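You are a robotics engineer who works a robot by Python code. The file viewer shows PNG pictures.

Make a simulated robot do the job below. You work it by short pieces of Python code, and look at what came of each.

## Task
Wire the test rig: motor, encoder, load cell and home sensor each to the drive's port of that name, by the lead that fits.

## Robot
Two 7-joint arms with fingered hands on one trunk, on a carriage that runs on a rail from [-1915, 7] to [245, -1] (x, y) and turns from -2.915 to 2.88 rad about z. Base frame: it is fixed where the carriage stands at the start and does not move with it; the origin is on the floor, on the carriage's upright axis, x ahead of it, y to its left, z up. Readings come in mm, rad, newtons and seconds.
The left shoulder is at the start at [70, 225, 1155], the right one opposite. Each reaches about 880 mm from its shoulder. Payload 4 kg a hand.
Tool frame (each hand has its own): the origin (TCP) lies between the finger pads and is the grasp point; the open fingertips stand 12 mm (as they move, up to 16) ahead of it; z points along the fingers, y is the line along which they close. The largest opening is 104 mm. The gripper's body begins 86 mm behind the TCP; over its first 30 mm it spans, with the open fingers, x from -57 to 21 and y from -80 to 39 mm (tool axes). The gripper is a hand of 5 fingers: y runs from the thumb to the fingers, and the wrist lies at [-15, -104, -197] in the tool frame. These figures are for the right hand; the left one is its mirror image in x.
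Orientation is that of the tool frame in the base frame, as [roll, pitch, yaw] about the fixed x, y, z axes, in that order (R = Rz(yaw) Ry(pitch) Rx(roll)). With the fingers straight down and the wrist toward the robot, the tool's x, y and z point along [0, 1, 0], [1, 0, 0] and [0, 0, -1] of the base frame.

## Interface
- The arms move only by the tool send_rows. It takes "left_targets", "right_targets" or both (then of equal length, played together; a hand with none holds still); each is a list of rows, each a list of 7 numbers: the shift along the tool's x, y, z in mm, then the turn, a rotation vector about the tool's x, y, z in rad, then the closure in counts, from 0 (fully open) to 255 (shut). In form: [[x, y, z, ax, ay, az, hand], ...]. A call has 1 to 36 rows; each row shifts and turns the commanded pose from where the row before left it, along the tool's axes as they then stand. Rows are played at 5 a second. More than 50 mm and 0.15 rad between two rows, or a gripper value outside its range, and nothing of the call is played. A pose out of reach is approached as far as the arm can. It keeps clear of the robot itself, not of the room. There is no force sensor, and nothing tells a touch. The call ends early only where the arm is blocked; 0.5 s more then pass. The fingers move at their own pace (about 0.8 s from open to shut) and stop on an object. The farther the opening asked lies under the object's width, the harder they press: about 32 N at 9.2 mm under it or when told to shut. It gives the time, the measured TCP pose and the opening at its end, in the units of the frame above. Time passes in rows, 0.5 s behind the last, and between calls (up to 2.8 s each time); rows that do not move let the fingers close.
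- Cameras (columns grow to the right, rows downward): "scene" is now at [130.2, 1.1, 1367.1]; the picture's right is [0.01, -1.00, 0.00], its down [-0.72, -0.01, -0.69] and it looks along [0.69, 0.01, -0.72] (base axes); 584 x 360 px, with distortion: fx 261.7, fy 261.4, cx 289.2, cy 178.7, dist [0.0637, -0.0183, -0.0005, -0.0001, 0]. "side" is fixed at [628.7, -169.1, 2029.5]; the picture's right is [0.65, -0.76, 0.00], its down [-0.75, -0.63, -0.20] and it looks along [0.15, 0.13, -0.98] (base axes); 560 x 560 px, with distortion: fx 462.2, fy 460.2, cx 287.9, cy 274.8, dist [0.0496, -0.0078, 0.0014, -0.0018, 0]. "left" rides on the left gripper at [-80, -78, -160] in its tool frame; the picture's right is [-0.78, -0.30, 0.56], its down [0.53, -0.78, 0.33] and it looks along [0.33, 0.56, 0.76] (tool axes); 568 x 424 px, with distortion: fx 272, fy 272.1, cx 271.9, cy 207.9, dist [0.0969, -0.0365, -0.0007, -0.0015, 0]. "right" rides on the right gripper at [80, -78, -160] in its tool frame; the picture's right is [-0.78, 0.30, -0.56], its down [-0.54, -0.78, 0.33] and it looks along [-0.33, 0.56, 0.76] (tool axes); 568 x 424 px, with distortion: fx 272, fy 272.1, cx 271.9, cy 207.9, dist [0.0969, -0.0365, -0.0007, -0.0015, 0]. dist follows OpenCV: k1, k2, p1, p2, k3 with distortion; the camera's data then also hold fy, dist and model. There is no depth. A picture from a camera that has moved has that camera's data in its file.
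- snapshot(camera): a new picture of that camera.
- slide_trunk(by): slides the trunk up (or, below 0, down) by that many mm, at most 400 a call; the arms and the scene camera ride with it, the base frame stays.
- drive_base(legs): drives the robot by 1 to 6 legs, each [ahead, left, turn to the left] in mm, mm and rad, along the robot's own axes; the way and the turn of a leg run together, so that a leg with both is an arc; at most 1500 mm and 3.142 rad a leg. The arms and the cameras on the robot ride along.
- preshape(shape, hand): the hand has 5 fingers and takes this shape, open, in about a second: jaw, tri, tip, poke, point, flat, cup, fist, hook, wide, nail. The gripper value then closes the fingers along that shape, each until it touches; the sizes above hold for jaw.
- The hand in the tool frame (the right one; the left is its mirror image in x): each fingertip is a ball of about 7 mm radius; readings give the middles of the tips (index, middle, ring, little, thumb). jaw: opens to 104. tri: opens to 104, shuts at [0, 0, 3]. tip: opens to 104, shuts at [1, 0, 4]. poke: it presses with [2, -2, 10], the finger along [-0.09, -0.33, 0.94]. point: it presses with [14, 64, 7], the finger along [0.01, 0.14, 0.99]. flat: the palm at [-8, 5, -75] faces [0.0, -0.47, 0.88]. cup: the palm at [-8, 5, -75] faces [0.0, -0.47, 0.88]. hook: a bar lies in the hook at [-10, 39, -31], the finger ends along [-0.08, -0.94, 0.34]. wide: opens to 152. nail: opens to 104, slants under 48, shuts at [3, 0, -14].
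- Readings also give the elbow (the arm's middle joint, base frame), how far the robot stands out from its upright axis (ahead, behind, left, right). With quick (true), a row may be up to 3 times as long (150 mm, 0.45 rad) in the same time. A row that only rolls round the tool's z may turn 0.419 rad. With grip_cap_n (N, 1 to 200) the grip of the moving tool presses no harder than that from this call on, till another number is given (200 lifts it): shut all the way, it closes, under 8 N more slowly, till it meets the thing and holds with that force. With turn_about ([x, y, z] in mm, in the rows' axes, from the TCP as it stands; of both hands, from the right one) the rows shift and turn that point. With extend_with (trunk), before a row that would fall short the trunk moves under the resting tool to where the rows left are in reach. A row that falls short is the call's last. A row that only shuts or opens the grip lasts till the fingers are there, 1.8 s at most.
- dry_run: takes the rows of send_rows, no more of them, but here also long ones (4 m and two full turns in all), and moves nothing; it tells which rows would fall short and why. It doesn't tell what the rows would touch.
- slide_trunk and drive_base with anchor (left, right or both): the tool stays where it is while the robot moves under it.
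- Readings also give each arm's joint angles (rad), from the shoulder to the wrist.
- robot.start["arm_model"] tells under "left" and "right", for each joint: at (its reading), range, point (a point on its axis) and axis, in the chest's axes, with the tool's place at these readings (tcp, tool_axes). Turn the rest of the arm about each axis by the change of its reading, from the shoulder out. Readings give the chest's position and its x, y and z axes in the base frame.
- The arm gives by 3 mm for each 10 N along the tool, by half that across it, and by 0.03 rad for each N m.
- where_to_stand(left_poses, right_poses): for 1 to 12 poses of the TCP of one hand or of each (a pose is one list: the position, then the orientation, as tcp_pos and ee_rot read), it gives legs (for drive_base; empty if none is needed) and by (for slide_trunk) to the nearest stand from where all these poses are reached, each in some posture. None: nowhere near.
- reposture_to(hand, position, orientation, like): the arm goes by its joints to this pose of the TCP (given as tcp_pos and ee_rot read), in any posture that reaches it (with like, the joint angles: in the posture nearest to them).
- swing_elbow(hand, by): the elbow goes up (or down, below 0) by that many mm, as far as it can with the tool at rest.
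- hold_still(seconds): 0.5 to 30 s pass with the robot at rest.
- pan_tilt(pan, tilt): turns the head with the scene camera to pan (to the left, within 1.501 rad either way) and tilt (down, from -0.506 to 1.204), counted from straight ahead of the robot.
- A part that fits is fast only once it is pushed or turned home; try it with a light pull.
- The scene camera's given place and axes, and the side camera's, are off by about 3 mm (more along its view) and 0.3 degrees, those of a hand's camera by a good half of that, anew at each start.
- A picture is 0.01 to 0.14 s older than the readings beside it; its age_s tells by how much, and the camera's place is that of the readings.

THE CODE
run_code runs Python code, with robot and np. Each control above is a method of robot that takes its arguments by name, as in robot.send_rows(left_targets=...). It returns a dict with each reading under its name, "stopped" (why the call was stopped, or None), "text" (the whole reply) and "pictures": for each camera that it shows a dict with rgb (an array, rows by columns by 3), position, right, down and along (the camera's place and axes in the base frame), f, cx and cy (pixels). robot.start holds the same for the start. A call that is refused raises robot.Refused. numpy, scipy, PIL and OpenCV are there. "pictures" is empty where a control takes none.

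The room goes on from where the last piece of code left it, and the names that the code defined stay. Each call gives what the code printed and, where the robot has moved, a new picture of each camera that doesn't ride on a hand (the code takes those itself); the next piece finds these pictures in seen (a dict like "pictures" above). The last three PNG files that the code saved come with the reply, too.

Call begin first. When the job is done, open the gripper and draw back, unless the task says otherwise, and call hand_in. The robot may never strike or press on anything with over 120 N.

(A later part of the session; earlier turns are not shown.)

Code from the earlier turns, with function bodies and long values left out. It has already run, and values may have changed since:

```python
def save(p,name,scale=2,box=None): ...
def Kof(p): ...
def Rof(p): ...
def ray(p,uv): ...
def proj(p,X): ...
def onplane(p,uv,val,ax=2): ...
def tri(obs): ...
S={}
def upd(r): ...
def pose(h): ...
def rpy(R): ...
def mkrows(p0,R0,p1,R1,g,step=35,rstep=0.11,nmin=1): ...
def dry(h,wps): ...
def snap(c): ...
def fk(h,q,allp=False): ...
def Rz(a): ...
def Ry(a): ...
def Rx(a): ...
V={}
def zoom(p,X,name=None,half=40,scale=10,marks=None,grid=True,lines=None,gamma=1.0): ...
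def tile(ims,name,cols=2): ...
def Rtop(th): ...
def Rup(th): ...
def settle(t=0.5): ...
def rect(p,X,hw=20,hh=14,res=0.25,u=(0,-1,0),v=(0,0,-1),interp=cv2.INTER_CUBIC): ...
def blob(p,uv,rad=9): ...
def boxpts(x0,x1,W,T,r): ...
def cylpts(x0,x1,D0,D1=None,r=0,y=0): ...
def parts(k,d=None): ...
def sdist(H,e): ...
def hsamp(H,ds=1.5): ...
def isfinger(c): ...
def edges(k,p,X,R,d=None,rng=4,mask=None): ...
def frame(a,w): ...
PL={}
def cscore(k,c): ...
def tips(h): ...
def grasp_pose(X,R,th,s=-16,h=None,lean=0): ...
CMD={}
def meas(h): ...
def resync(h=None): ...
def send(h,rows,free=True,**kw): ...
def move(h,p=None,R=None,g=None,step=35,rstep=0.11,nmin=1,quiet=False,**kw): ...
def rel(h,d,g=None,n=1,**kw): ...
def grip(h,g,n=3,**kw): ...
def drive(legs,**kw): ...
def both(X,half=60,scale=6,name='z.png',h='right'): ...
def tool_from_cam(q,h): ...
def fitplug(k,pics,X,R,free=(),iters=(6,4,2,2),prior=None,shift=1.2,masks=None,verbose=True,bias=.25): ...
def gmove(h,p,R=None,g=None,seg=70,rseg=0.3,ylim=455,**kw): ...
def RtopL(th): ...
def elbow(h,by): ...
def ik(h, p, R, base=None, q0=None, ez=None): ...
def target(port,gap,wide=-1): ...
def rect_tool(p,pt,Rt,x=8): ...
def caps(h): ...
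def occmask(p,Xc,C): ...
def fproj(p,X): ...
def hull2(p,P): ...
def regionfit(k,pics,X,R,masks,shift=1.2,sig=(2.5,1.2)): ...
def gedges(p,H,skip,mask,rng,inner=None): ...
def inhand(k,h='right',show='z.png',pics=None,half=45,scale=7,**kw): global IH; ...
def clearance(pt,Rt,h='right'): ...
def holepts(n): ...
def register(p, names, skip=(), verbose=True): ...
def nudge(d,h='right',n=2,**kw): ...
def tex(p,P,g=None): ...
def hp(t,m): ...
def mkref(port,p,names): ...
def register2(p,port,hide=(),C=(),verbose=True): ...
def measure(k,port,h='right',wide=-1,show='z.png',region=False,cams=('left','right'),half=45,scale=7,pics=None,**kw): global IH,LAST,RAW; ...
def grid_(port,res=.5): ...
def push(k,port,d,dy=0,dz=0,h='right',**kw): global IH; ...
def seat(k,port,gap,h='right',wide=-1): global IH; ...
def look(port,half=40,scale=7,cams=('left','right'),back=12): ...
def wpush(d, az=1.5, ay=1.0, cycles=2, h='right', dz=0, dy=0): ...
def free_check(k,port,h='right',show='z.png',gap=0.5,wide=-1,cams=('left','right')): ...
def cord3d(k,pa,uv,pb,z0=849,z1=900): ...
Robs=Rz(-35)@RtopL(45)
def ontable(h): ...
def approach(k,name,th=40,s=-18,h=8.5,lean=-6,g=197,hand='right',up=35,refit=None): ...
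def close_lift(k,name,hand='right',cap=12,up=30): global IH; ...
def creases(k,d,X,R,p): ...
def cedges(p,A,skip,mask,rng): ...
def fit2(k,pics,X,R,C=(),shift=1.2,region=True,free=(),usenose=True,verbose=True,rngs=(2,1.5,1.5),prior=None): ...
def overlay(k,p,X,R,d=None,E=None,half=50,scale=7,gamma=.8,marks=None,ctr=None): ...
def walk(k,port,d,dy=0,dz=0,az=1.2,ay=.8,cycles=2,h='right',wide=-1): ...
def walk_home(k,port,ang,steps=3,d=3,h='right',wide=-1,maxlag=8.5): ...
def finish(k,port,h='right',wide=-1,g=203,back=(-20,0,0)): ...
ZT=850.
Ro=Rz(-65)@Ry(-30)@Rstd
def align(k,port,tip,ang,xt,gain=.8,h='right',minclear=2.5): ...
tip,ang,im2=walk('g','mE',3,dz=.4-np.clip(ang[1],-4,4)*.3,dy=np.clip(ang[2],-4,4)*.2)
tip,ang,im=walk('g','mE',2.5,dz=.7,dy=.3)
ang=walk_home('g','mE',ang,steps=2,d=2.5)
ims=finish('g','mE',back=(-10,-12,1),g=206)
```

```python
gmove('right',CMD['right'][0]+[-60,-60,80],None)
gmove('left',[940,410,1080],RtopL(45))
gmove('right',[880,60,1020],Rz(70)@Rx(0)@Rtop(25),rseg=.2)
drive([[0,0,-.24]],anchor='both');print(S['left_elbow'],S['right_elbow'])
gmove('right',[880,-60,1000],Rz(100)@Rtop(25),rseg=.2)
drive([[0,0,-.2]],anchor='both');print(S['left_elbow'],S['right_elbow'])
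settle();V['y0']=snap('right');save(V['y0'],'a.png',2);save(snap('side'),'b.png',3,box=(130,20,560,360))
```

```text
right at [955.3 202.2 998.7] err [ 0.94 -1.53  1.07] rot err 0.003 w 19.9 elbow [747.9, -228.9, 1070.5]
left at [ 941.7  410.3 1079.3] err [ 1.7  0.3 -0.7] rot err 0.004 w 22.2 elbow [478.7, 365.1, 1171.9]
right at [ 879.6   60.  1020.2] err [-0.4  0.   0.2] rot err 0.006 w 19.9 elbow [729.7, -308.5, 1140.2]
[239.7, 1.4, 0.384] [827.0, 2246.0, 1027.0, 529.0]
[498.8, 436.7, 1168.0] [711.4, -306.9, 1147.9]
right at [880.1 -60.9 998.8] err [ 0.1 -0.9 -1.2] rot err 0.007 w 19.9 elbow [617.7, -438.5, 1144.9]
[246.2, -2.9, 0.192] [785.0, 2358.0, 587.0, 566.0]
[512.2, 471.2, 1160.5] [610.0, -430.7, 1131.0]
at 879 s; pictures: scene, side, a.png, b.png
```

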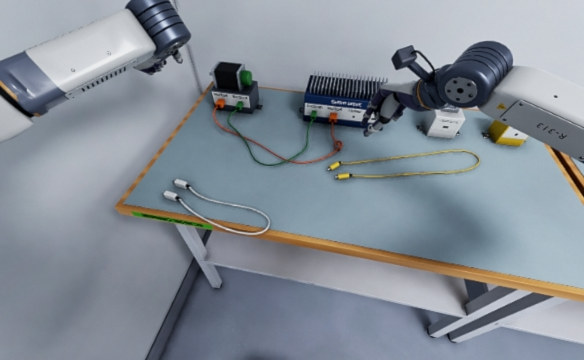

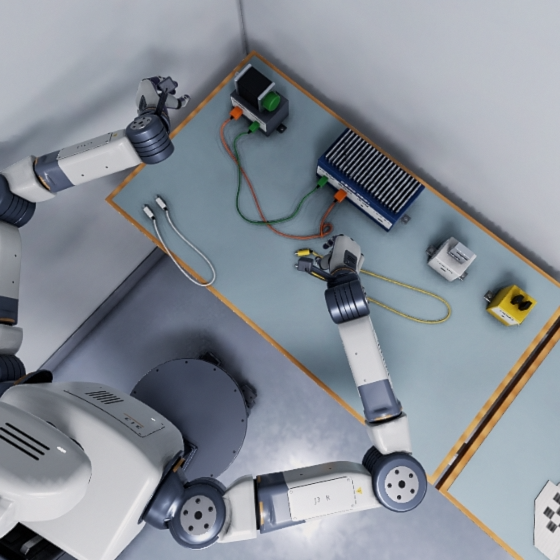

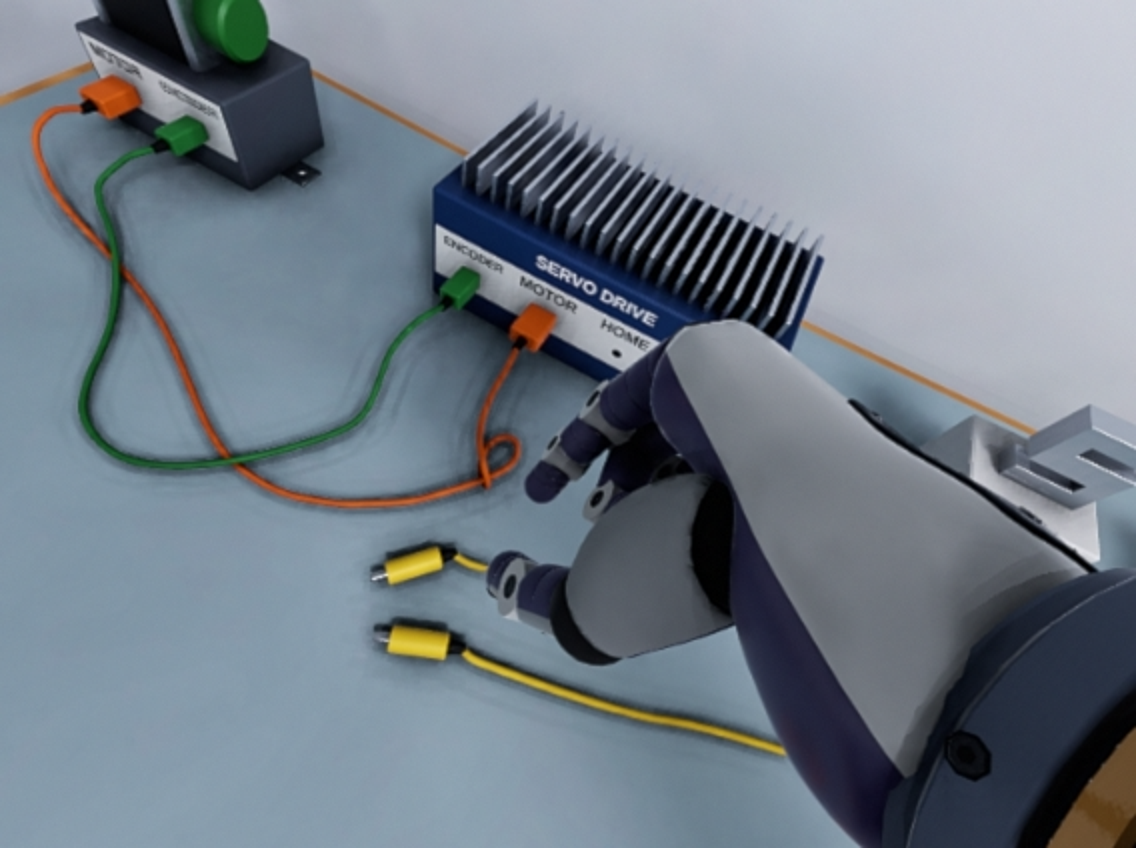

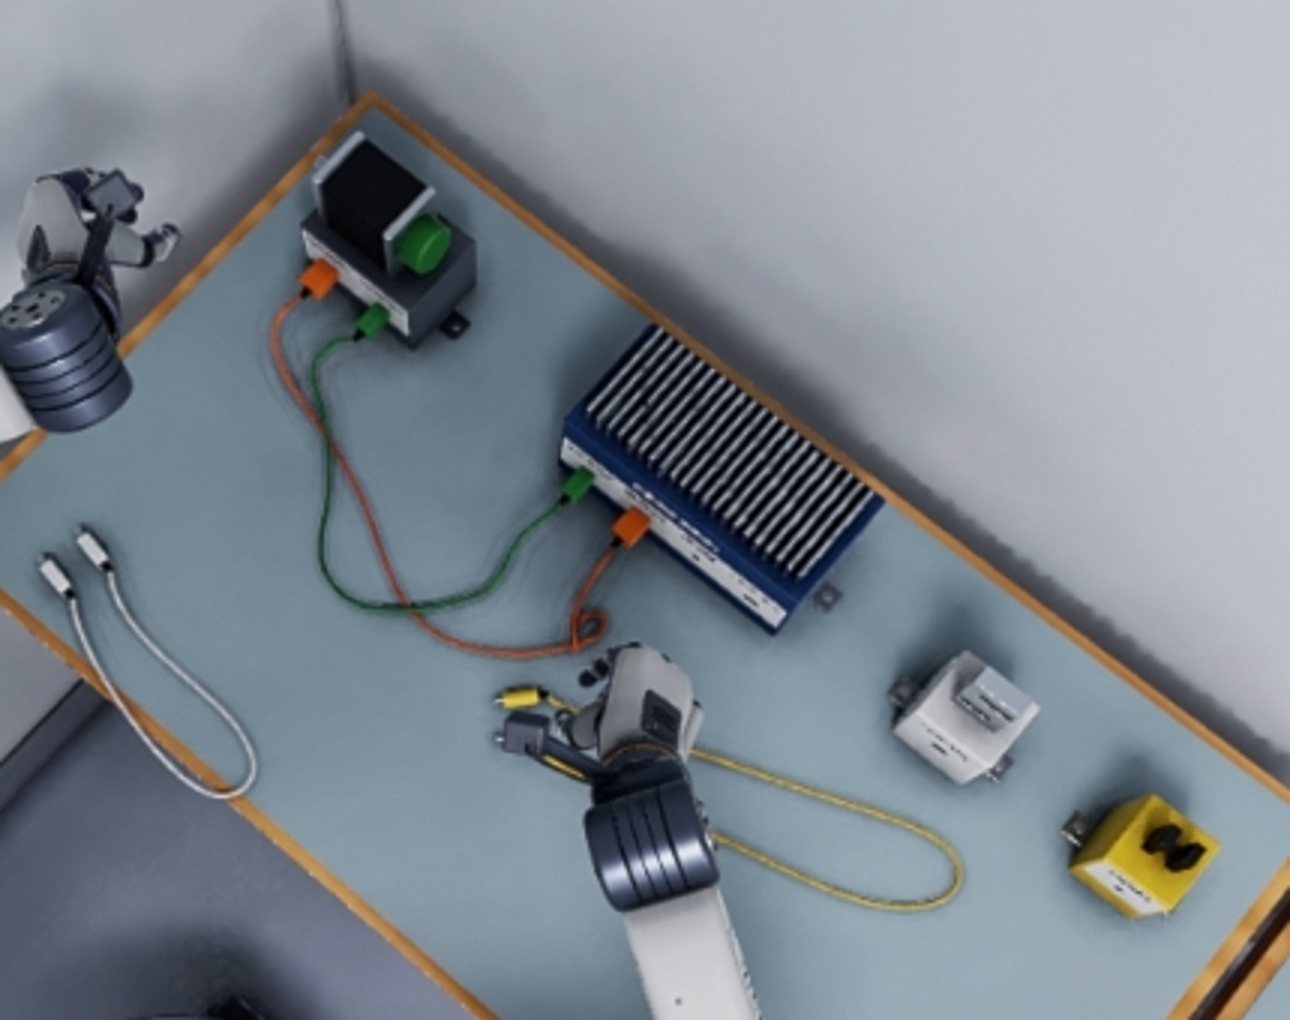

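```python
elbow('left',-120)
gmove('right',[880,-30,930],Rz(135)@Rtop(0),rseg=.2)
settle();V['y1']=snap('right')
ims=[]
for nm,ua,ub in (('yA',(194,287),(220,279)),('yB',(195,319),(224,323))):
    a=onplane(V['y0'],ua,ZT+6.5);b=onplane(V['y0'],ub,ZT+6.5);R=frame((a-b)/np.linalg.norm(a-b),np.array([0,0,1.]))
    X,R,d,pp,E=fit2('y',[V['y0'],V['y1']],a,R,caps('right'),prior=ontable(6.5));PL[nm]=(X,R);print(np.degrees(np.arctan2(R[1,0],R[0,0])))
    ims+=[overlay('y',p,X,R,d,e,half=40,scale=7) for p,e in zip(pp,E)]
tile(ims,'z.png')
```

```text
left [532.3, 408.3, 1039.8] [1.124, 0.407, -0.642, 1.422, 0.044, -1.672, 1.951]
right at [879.3 -29.3 929.4] err [-0.7  0.7 -0.6] rot err 0.008 w 19.9 elbow [642.7, -383.6, 1116.6]
y X [871.49   2.78 856.82] axis [-0.75  0.66  0.01] wide [-0.   -0.02  1.  ] {} n [[43, 8], [49, 12]] bias [-0.19 -0.08] sh [0.77 0.81]
138.3235542585992
y X [844.69 -19.18 856.53] axis [-0.37  0.93  0.02] wide [ 0.06 -0.    1.  ] {} n [[44, 10], [59, 14]] bias [-0.13 -0.17] sh [0.65 0.68]
111.60356372676085
at 885 s; pictures: scene, side, z.png
```

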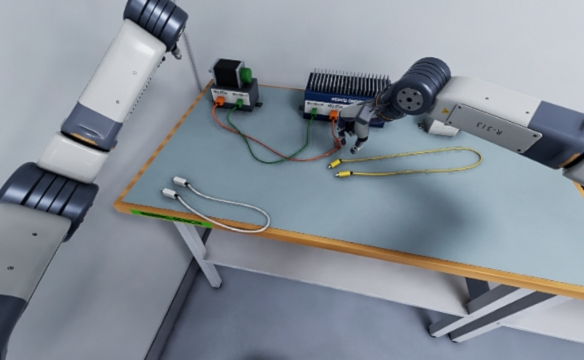

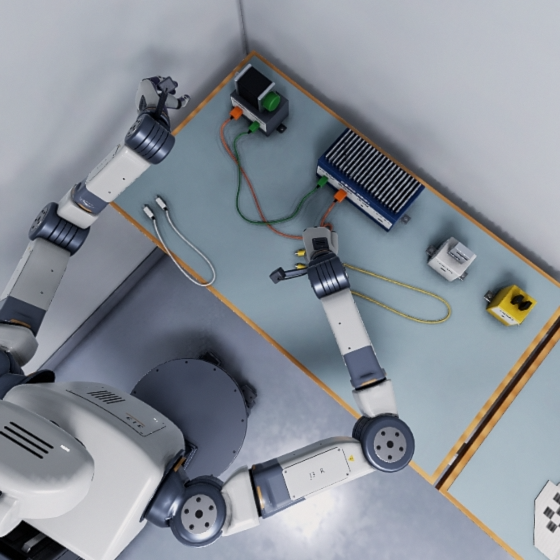

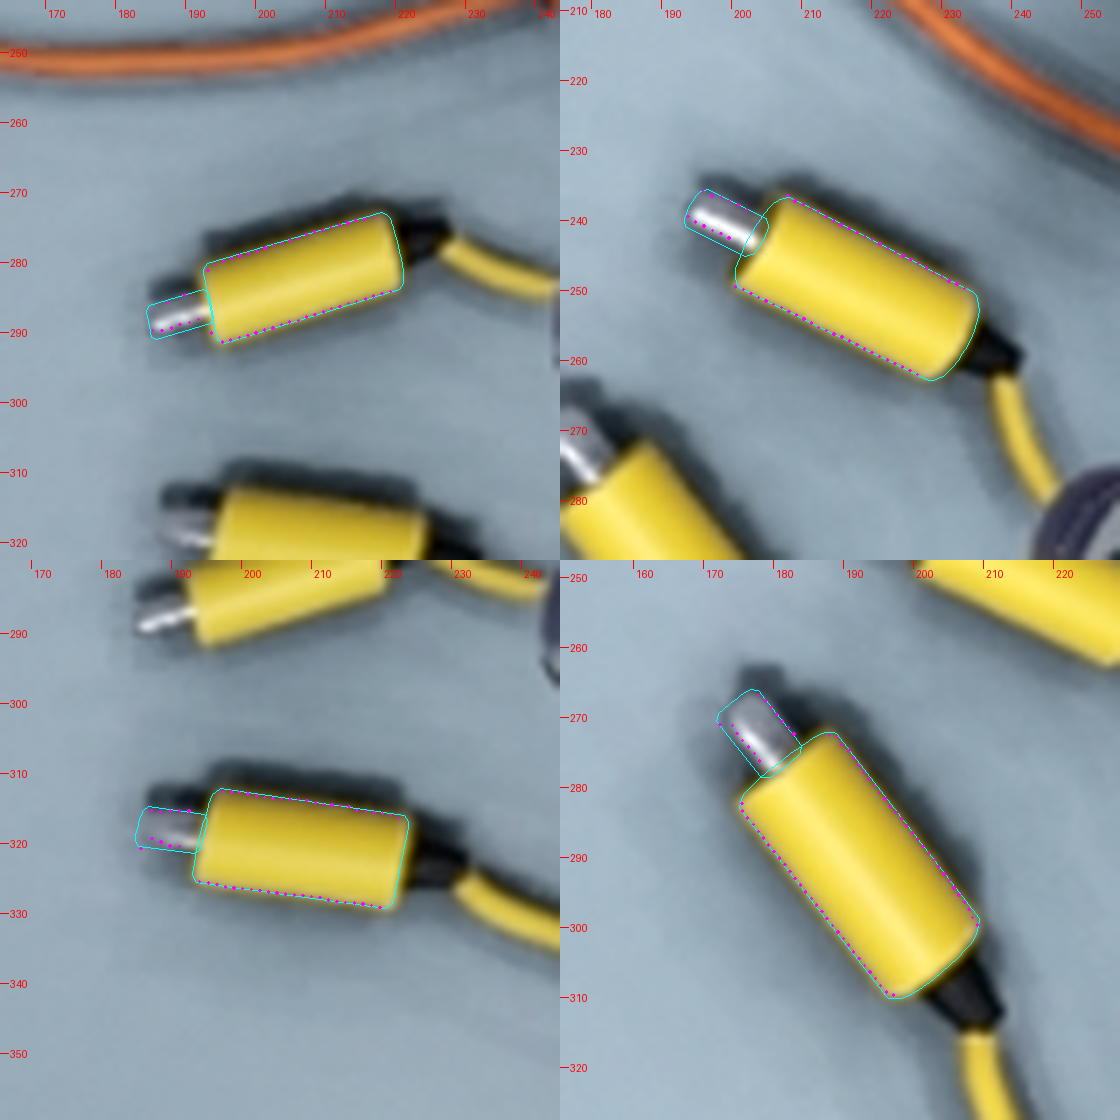

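```python
im=approach('y','yA',th=0,s=-16,h=8.5,lean=2,g=203)
X,R,pp,ims=close_lift('y','yA',cap=8,up=30);t=tips('right')[[0,4]];print((t-X)@R)
tile([im]+ims,'z.png')
```

```text
right at [882.2  -8.5 898.8] err [-1.32 -0.72  2.1 ] rot err 0.005 w 20.4 elbow [656.4, -362.3, 1103.5]
[1.381, 0.712, -1.459, 1.59, -1.864, 0.962, -2.876]
right at [882.4  -8.1 870.9] err [-1.12 -0.32  1.2 ] rot err 0.007 w 20.4 elbow [655.9, -357.9, 1094.7]
right at [883.1  -7.1 862.3] err [-0.42  0.68  0.6 ] rot err 0.007 w 20.4 elbow [657.2, -353.5, 1089.2]
tips in plug frame [[-15.43   0.06  17.39]
 [-15.3    3.93 -18.76]] heights [ 7.   10.25]
right width 8.1 tips [0.8, 11.3, 4.2] [-8.1, -2.8, -57.3] [0.9, -11.0, 3.3]
right at [882.3  -7.7 891.2] err [-1.22  0.08 -0.5 ] rot err 0.006 w 8.1 elbow [657.2, -359.7, 1102.7]
y X [872.51   0.7  881.71] axis [-0.76  0.64  0.04] wide [ 0.02 -0.04  1.  ] {} n [[27, 5]] bias [-0.12] sh [0.14]
in hand [13.68 -0.48  9.9 ] axis [ 1.   -0.03 -0.04] wide [-0.04 -0.05 -1.  ] tips [0.8, 11.3, 4.2] [0.9, -11.0, 3.3]
[[-12.2    5.19  11.12]
 [-11.44   7.28 -11.08]]
at 892 s; pictures: scene, side, z.png
```

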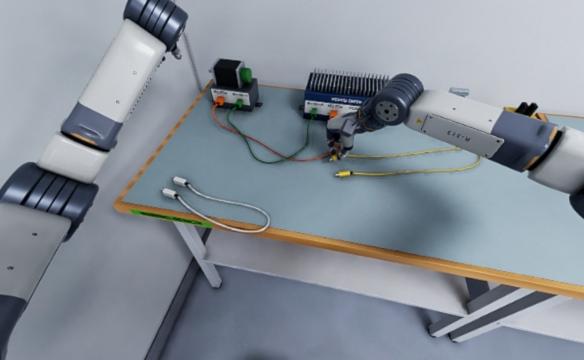

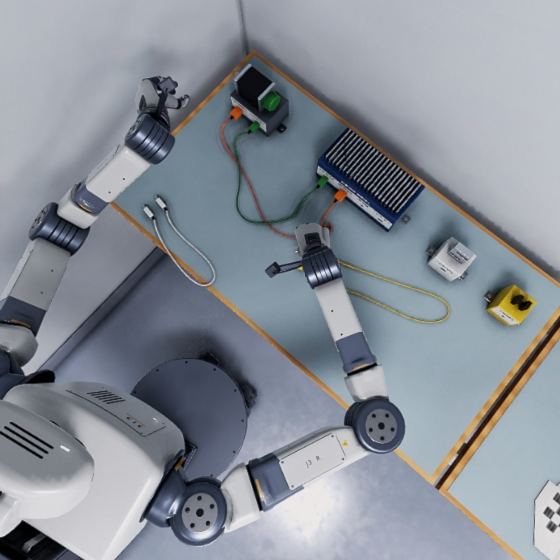

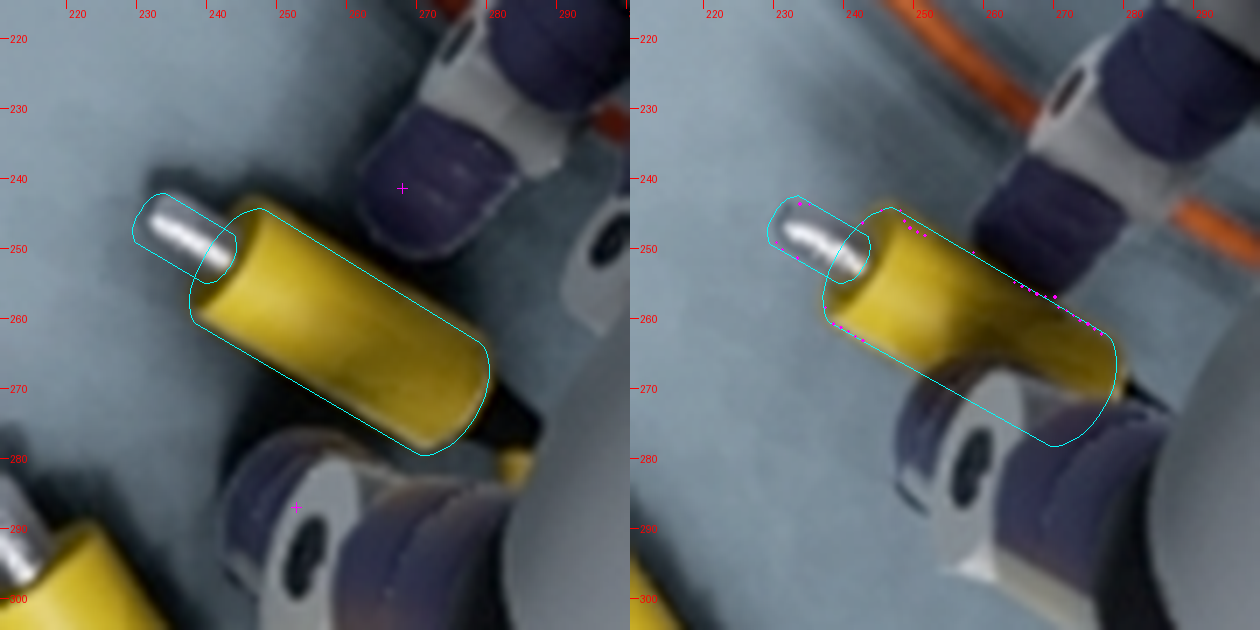

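```python
gmove('right',[900,-60,980],Rz(120)@Rtop(0),rseg=.2)
gmove('right',[960,-230,1110],Rz(90)@Rtop(5),rseg=.2)
gmove('right',[960,-420,1160],Rz(70)@Rtop(5),rseg=.2)
settle();save(snap('scene'),'a.png',2.2);save(snap('right'),'b.png',1.5);print(S['right_width'])
```

```text
right at [901.9 -58.7 980.1] err [1.9 1.3 0.1] rot err 0.004 w 7.8 elbow [644.7, -390.2, 1138.0]
right at [ 961.3 -230.3 1111.1] err [ 1.3 -0.3  1.1] rot err 0.008 w 5.9 elbow [608.6, -432.9, 1189.3]
right at [ 959.8 -418.6 1159.4] err [-0.2  1.4 -0.6] rot err 0.007 w 5.9 elbow [576.5, -466.8, 1203.5]
5.9
at 901 s; pictures: scene, side, a.png, b.png
```

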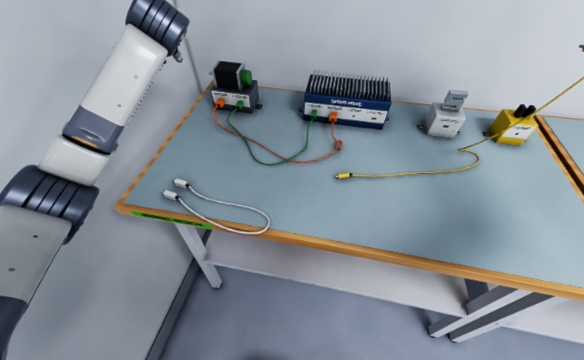

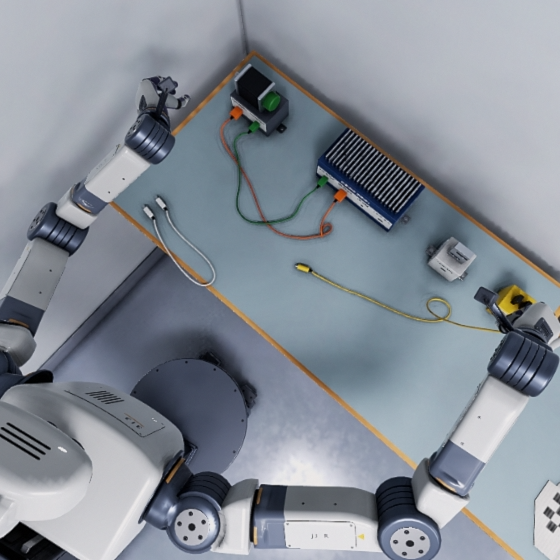

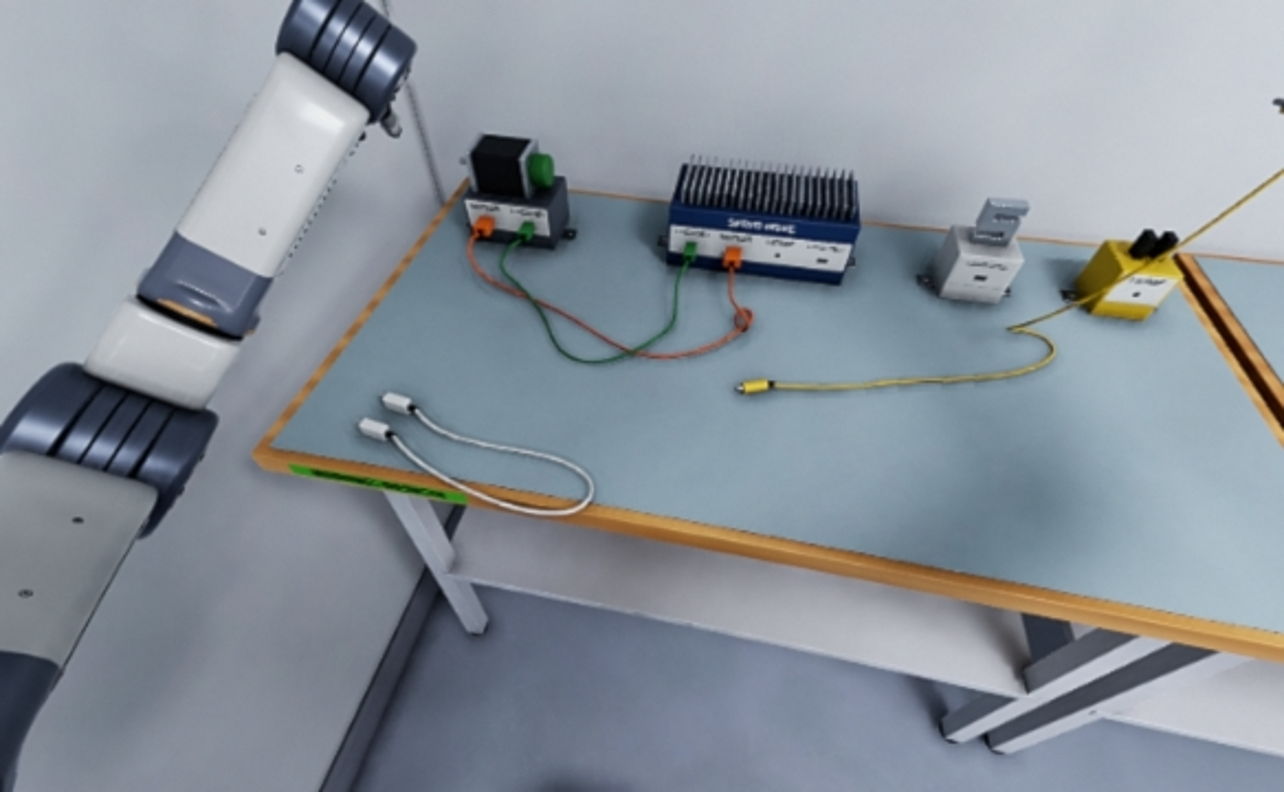

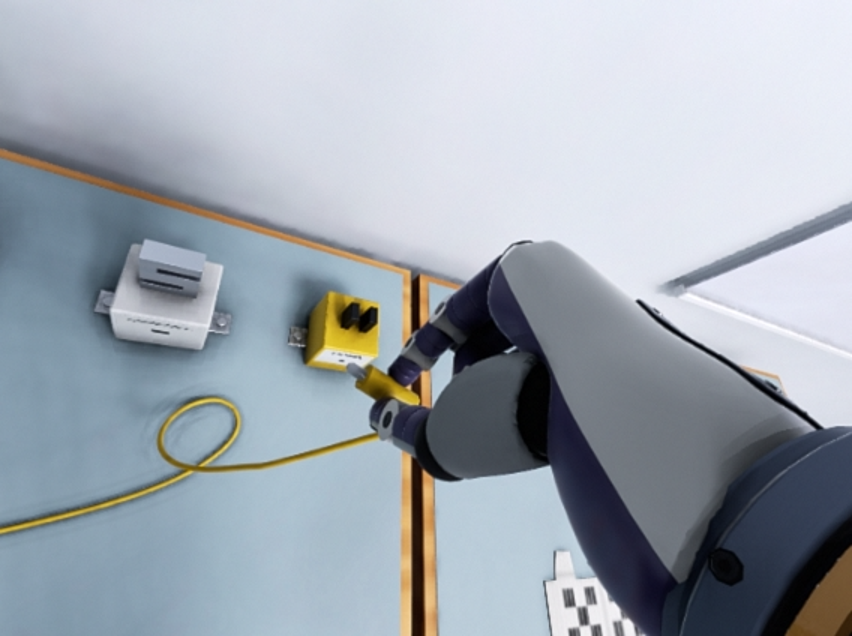

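```python
gmove('right',[990,-520,1270],Rz(45)@Rtop(10),rseg=.2)
settle();save(snap('scene'),'a.png',2.2);save(snap('right'),'b.png',1.5);print(S['right_width'],S['right_joint angles'])
```

```text
right at [ 988.4 -518.7 1267.3] err [-1.6  1.3 -2.7] rot err 0.010 w 4.3 elbow [626.5, -344.1, 1317.9]
4.3 [2.133, 0.627, -1.295, 0.091, -2.243, 1.405, -2.752]
at 906 s; pictures: scene, side, a.png, b.png
```

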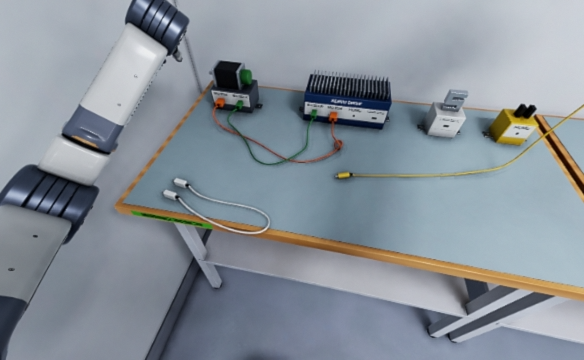

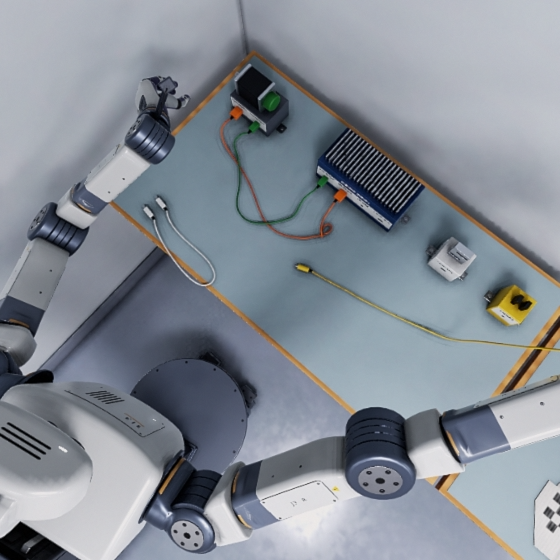

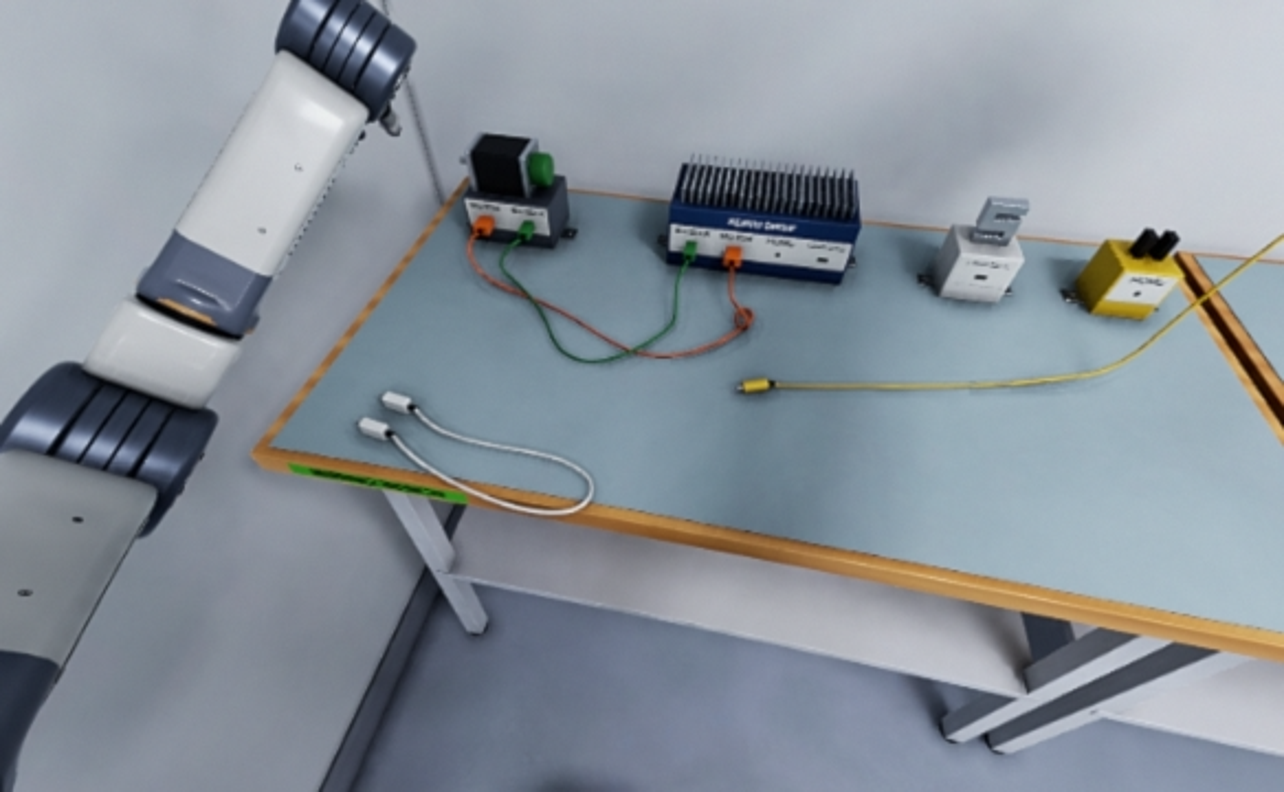

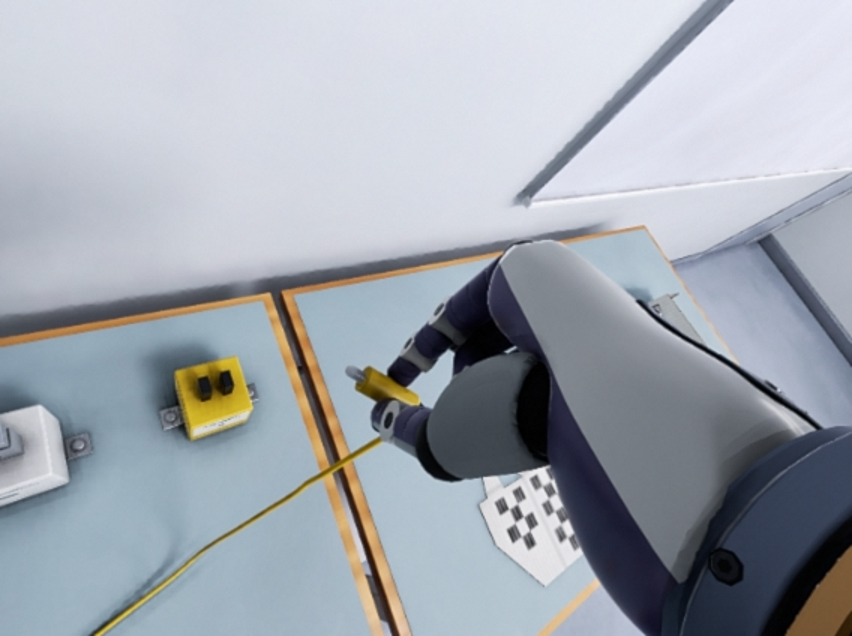

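```python
gmove('right',[830,-420,1170],Rz(50)@Rtop(5),rseg=.2)
gmove('right',[740,-420,1050],Rz(55)@Rtop(0),rseg=.2)
gmove('right',[780,-500,960],None,rseg=.2)
settle();save(snap('scene'),'a.png',2.2);save(snap('right'),'b.png',1.5);print(S['right_width'],S['right_joint angles'])
```

```text
right at [ 830.1 -422.3 1169.4] err [ 0.1 -2.3 -0.6] rot err 0.003 w 4.4 elbow [494.6, -516.7, 1190.8]
right at [ 740.6 -421.1 1049.7] err [ 0.6 -1.1 -0.3] rot err 0.005 w 4.3 elbow [387.3, -545.8, 1161.8]
right at [ 778.7 -497.9  960.3] err [-1.3  2.1  0.3] rot err 0.004 w 4.3 elbow [379.8, -547.4, 1156.9]
4.3 [1.566, 1.754, -1.562, 1.932, -2.128, 1.229, -2.065]
at 918 s; pictures: scene, side, a.png, b.png
```

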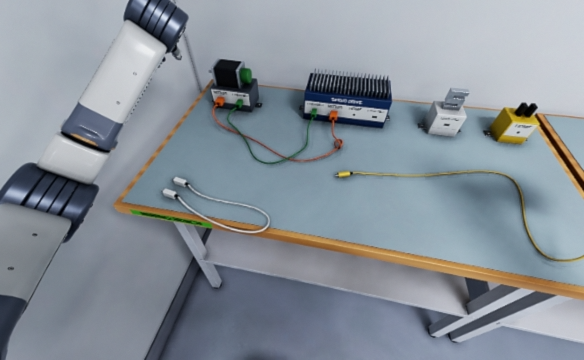

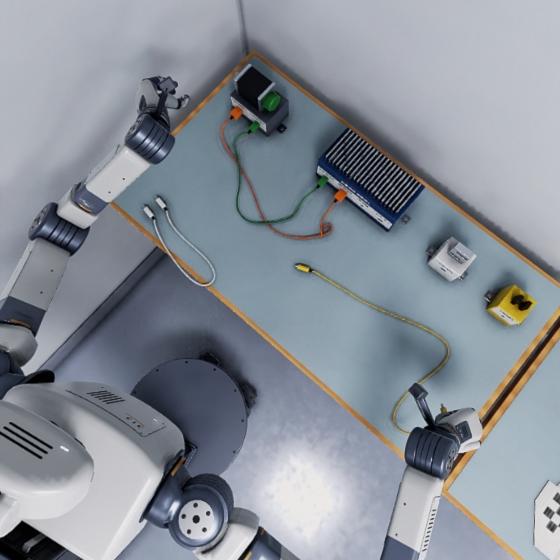

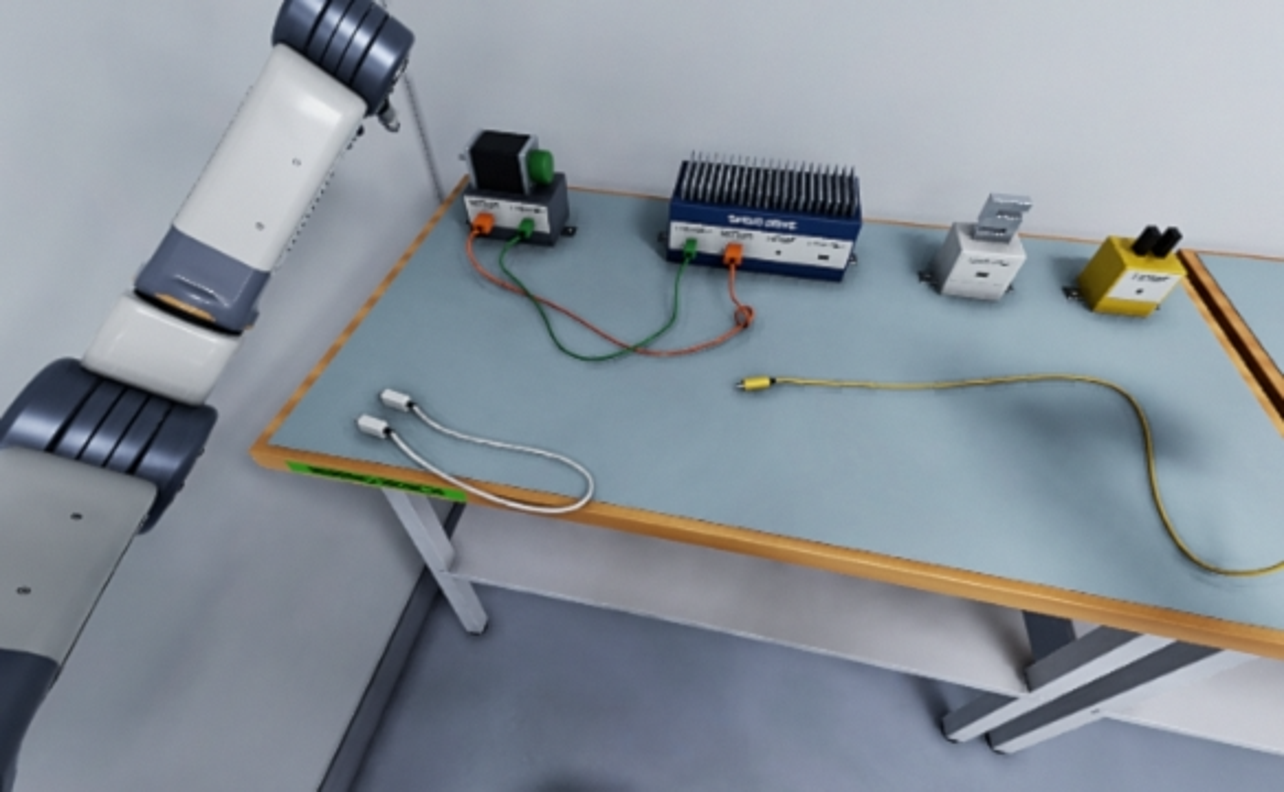

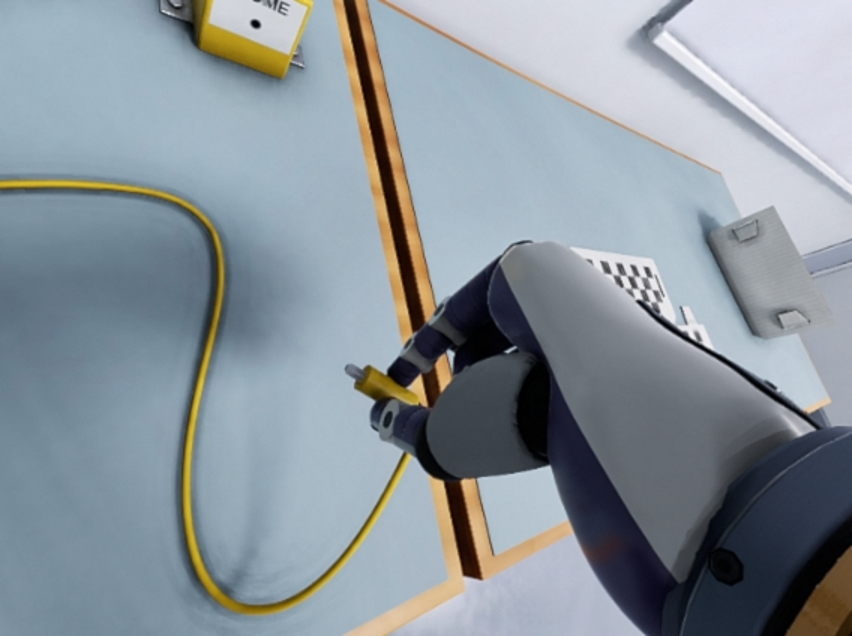

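```python
gmove('right',[870,-510,885],Rz(45)@Rx(2)@Rtop(0),rseg=.2)
move('right',[870,-510,863.5],step=4,free=False)
grip('right',200,n=4)
rel('right',(0,0,25),step=10)
settle();V['y2']=snap('right');save(V['y2'],'b.png',1.5)
gmove('right',[860,-400,980],Rz(70)@Rtop(20),rseg=.2)
gmove('right',[850,-60,940],Rz(111)@Rtop(33),rseg=.2);print(S['right_joint angles'])
settle();V['y3']=snap('right')
X,R=PL['yB'];X,R,d,pp,E=fit2('y',[V['y3']],X,R,caps('right'),prior=ontable(6.5));PL['yB']=(X,R)
overlay('y',pp[0],X,R,d,E[0],half=45,scale=8).save('z.png')
```

```text
right at [ 870.2 -509.3  882.7] err [ 0.2  0.7 -2.3] rot err 0.004 w 4.3 elbow [482.7, -526.1, 1145.3]
right at [ 870.4 -510.9  863.8] err [ 0.4 -0.9  0.3] rot err 0.001 w 4.4 elbow [489.7, -521.9, 1140.1]
right width 22.9 tips [-0.1, 18.3, 3.9] [-7.4, -3.6, -47.9] [0.2, -19.1, 2.8]
right at [ 870.5 -510.3  889.4] err [ 0.5 -0.3  0.9] rot err 0.001 w 22.9 elbow [483.8, -523.9, 1147.3]
right at [ 859.9 -399.3  980.6] err [-0.1  0.7  0.6] rot err 0.003 w 22.9 elbow [425.2, -543.1, 1157.7]
right at [849.9 -60.4 939.8] err [-0.1 -0.4 -0.2] rot err 0.005 w 22.9 elbow [591.4, -455.4, 1116.8]
[1.365, 1.052, -1.478, 1.792, -1.618, 0.677, -2.41]
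y X [844.95 -17.52 856.51] axis [-0.37  0.93  0.  ] wide [0.04 0.02 1.  ] {} n [[28, 10]] bias [-0.16] sh [0.12]
at 932 s; pictures: scene, side, b.png, z.png
```

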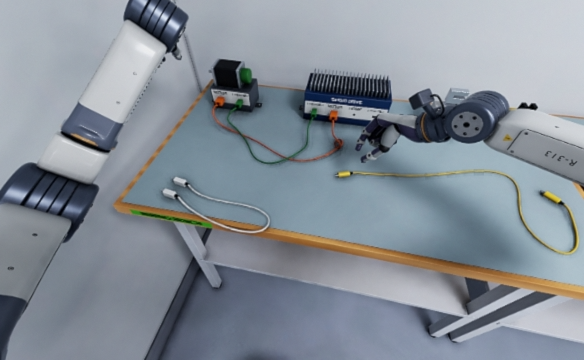

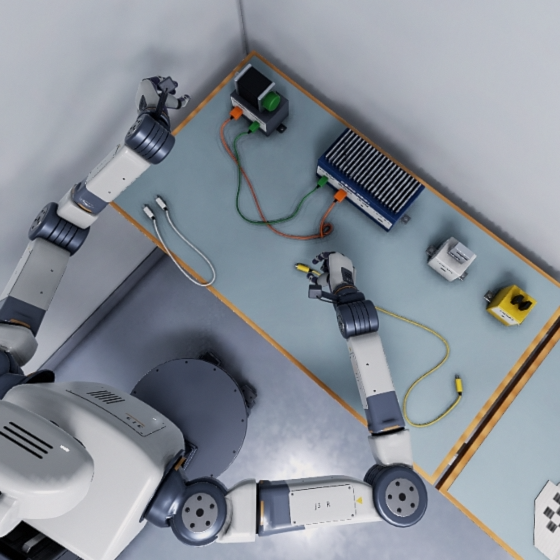

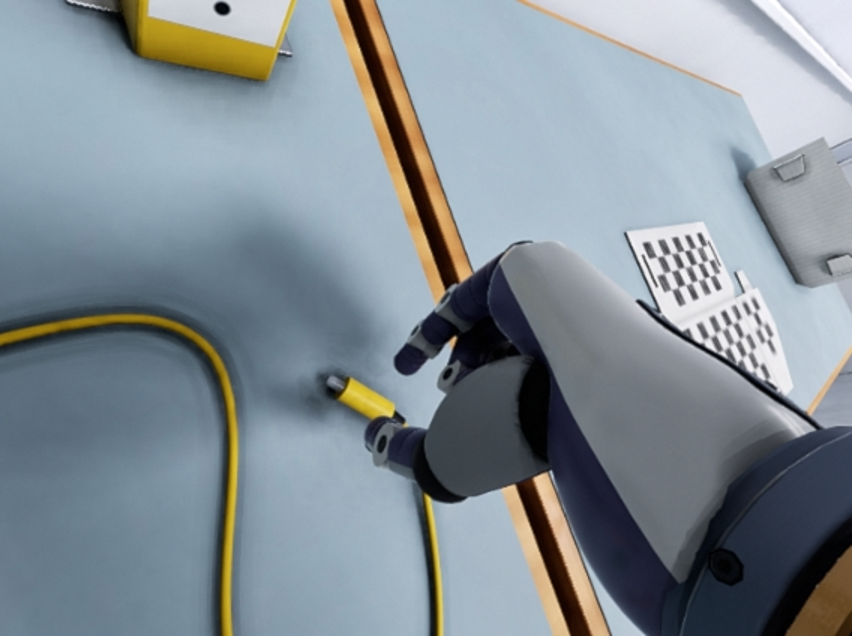

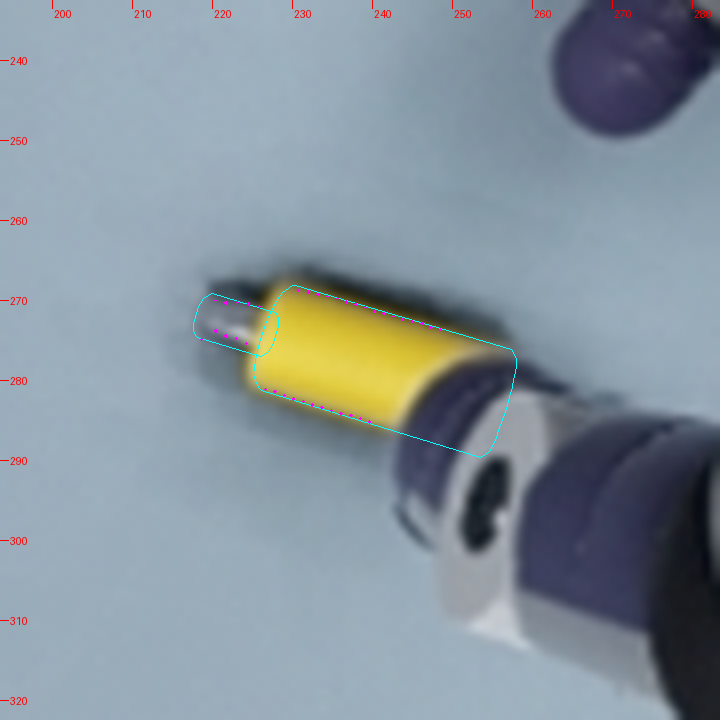

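```python
gmove('left',[990,220,1050],None)
gmove('left',[1000,200,1020],Robs,rseg=.2)
gmove('left',[950,140,985],Ro,rseg=.2)
im=approach('y','yB',th=35,s=-19,h=8,lean=1,g=203)
X,R=PL['yB'];q=snap('left');t=tips('right')[[0,4]]
tile([im,overlay('y',q,X,R,half=35,scale=9,marks=t)],'z.png')
```

```text
left at [ 991.2  220.5 1050.7] err [1.2 0.5 0.7] rot err 0.005 w 22.2 elbow [590.7, 269.8, 1054.6]
left at [ 999.3  199.8 1021.2] err [-0.7 -0.2  1.2] rot err 0.006 w 22.2 elbow [562.2, 343.3, 1016.9]
left at [950.4 139.9 986.7] err [ 0.4 -0.1  1.7] rot err 0.004 w 22.2 elbow [569.0, 360.8, 1056.3]
right at [851.4 -36.8 895.6] err [-1.25  0.08 -0.02] rot err 0.002 w 21.4 elbow [603.3, -435.7, 1098.1]
[1.281, 0.976, -1.499, 1.723, -1.639, 0.592, -2.424]
right at [853.1 -36.3 868.3] err [ 0.45  0.58 -0.32] rot err 0.002 w 21.4 elbow [605.8, -431.4, 1086.2]
right at [851.4 -35.7 861.9] err [-1.25  1.18  1.28] rot err 0.001 w 21.4 elbow [603.2, -431.9, 1089.1]
tips in plug frame [[-17.46   2.67  16.55]
 [-17.32   2.19 -18.45]] heights [8.41 9.55]
at 953 s; pictures: scene, side, z.png
```

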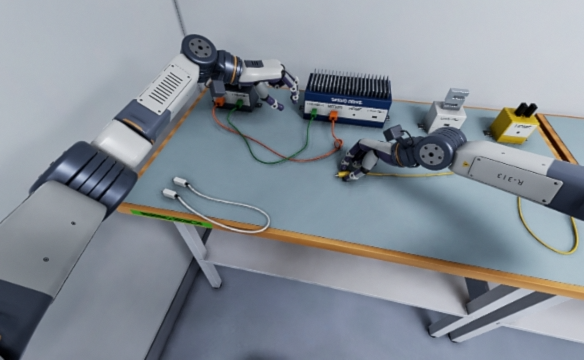

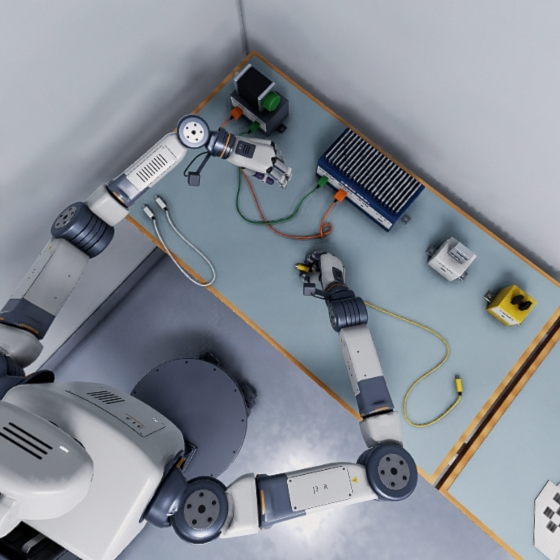

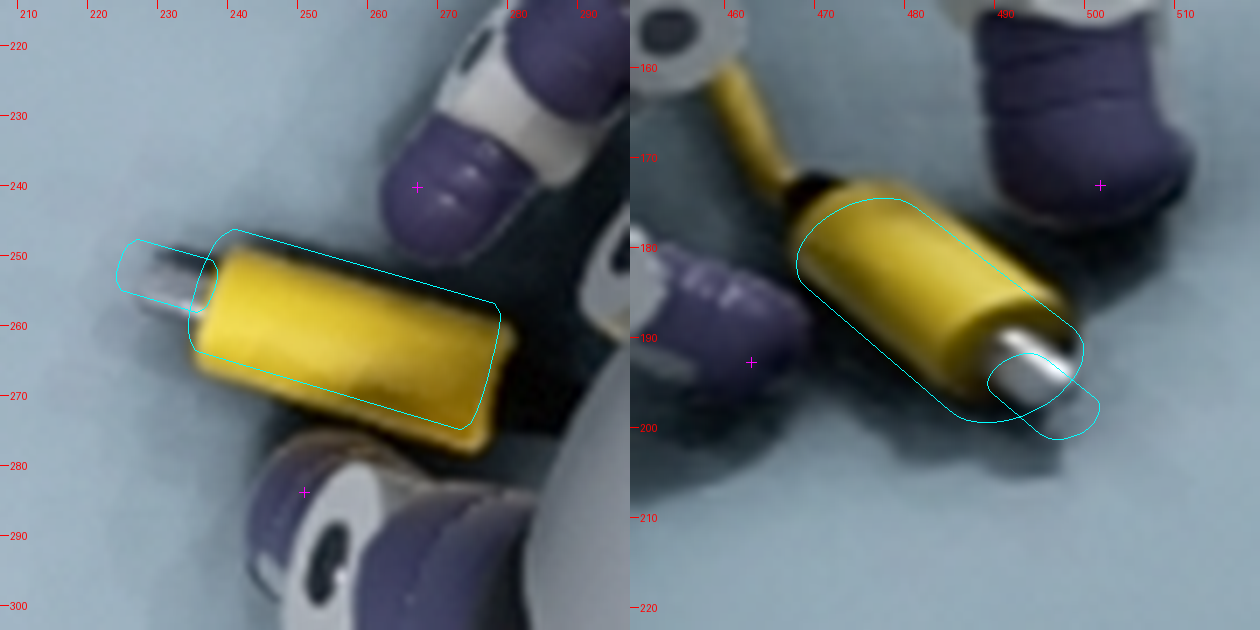

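```python
move('right',CMD['right'][0]-R[:,0]*2-R[:,2]*1,step=1.5,free=False)
X=X-R[:,0]*1.8-R[:,2]*1.2
grip('right',255,n=4,grip_cap_n=12)
pt,Rt=CMD['right'];IH=(Rt.T@(X-pt),Rt.T@R)
rel('right',(0,0,30),step=8)
X,R,pp,ims=inhand('y',half=35,scale=9);t=tips('right')[[0,4]];print((t-X)@R,S['right_width'])
```

```text
right at [853.5 -37.9 863. ] err [1.05 1.21 2.33] rot err 0.003 w 21.5 elbow [604.5, -430.1, 1087.9]
right width 8.2 tips [0.6, 10.4, 3.2] [-7.4, -2.8, -51.2] [0.8, -11.6, 2.6]
right at [851.8 -37.4 891.7] err [-0.65  1.71  1.03] rot err 0.002 w 7.3 elbow [600.2, -436.5, 1097.9]
y X [841.23 -22.16 884.32] axis [-0.4   0.92  0.  ] wide [0.09 0.04 1.  ] {} n [[18, 2], [35, 14]] bias [-0.13 -0.18] sh [1.13 1.19]
in hand [12.19 -4.1  16.63] axis [ 0.82 -0.03  0.57] wide [ 0.57  0.08 -0.81] tips [0.6, 10.4, 3.2] [1.2, -11.3, 2.6]
[[-16.14   5.74  13.96]
 [-15.28   4.95  -7.72]] 6.4
at 957 s; pictures: scene, side, z.png
```

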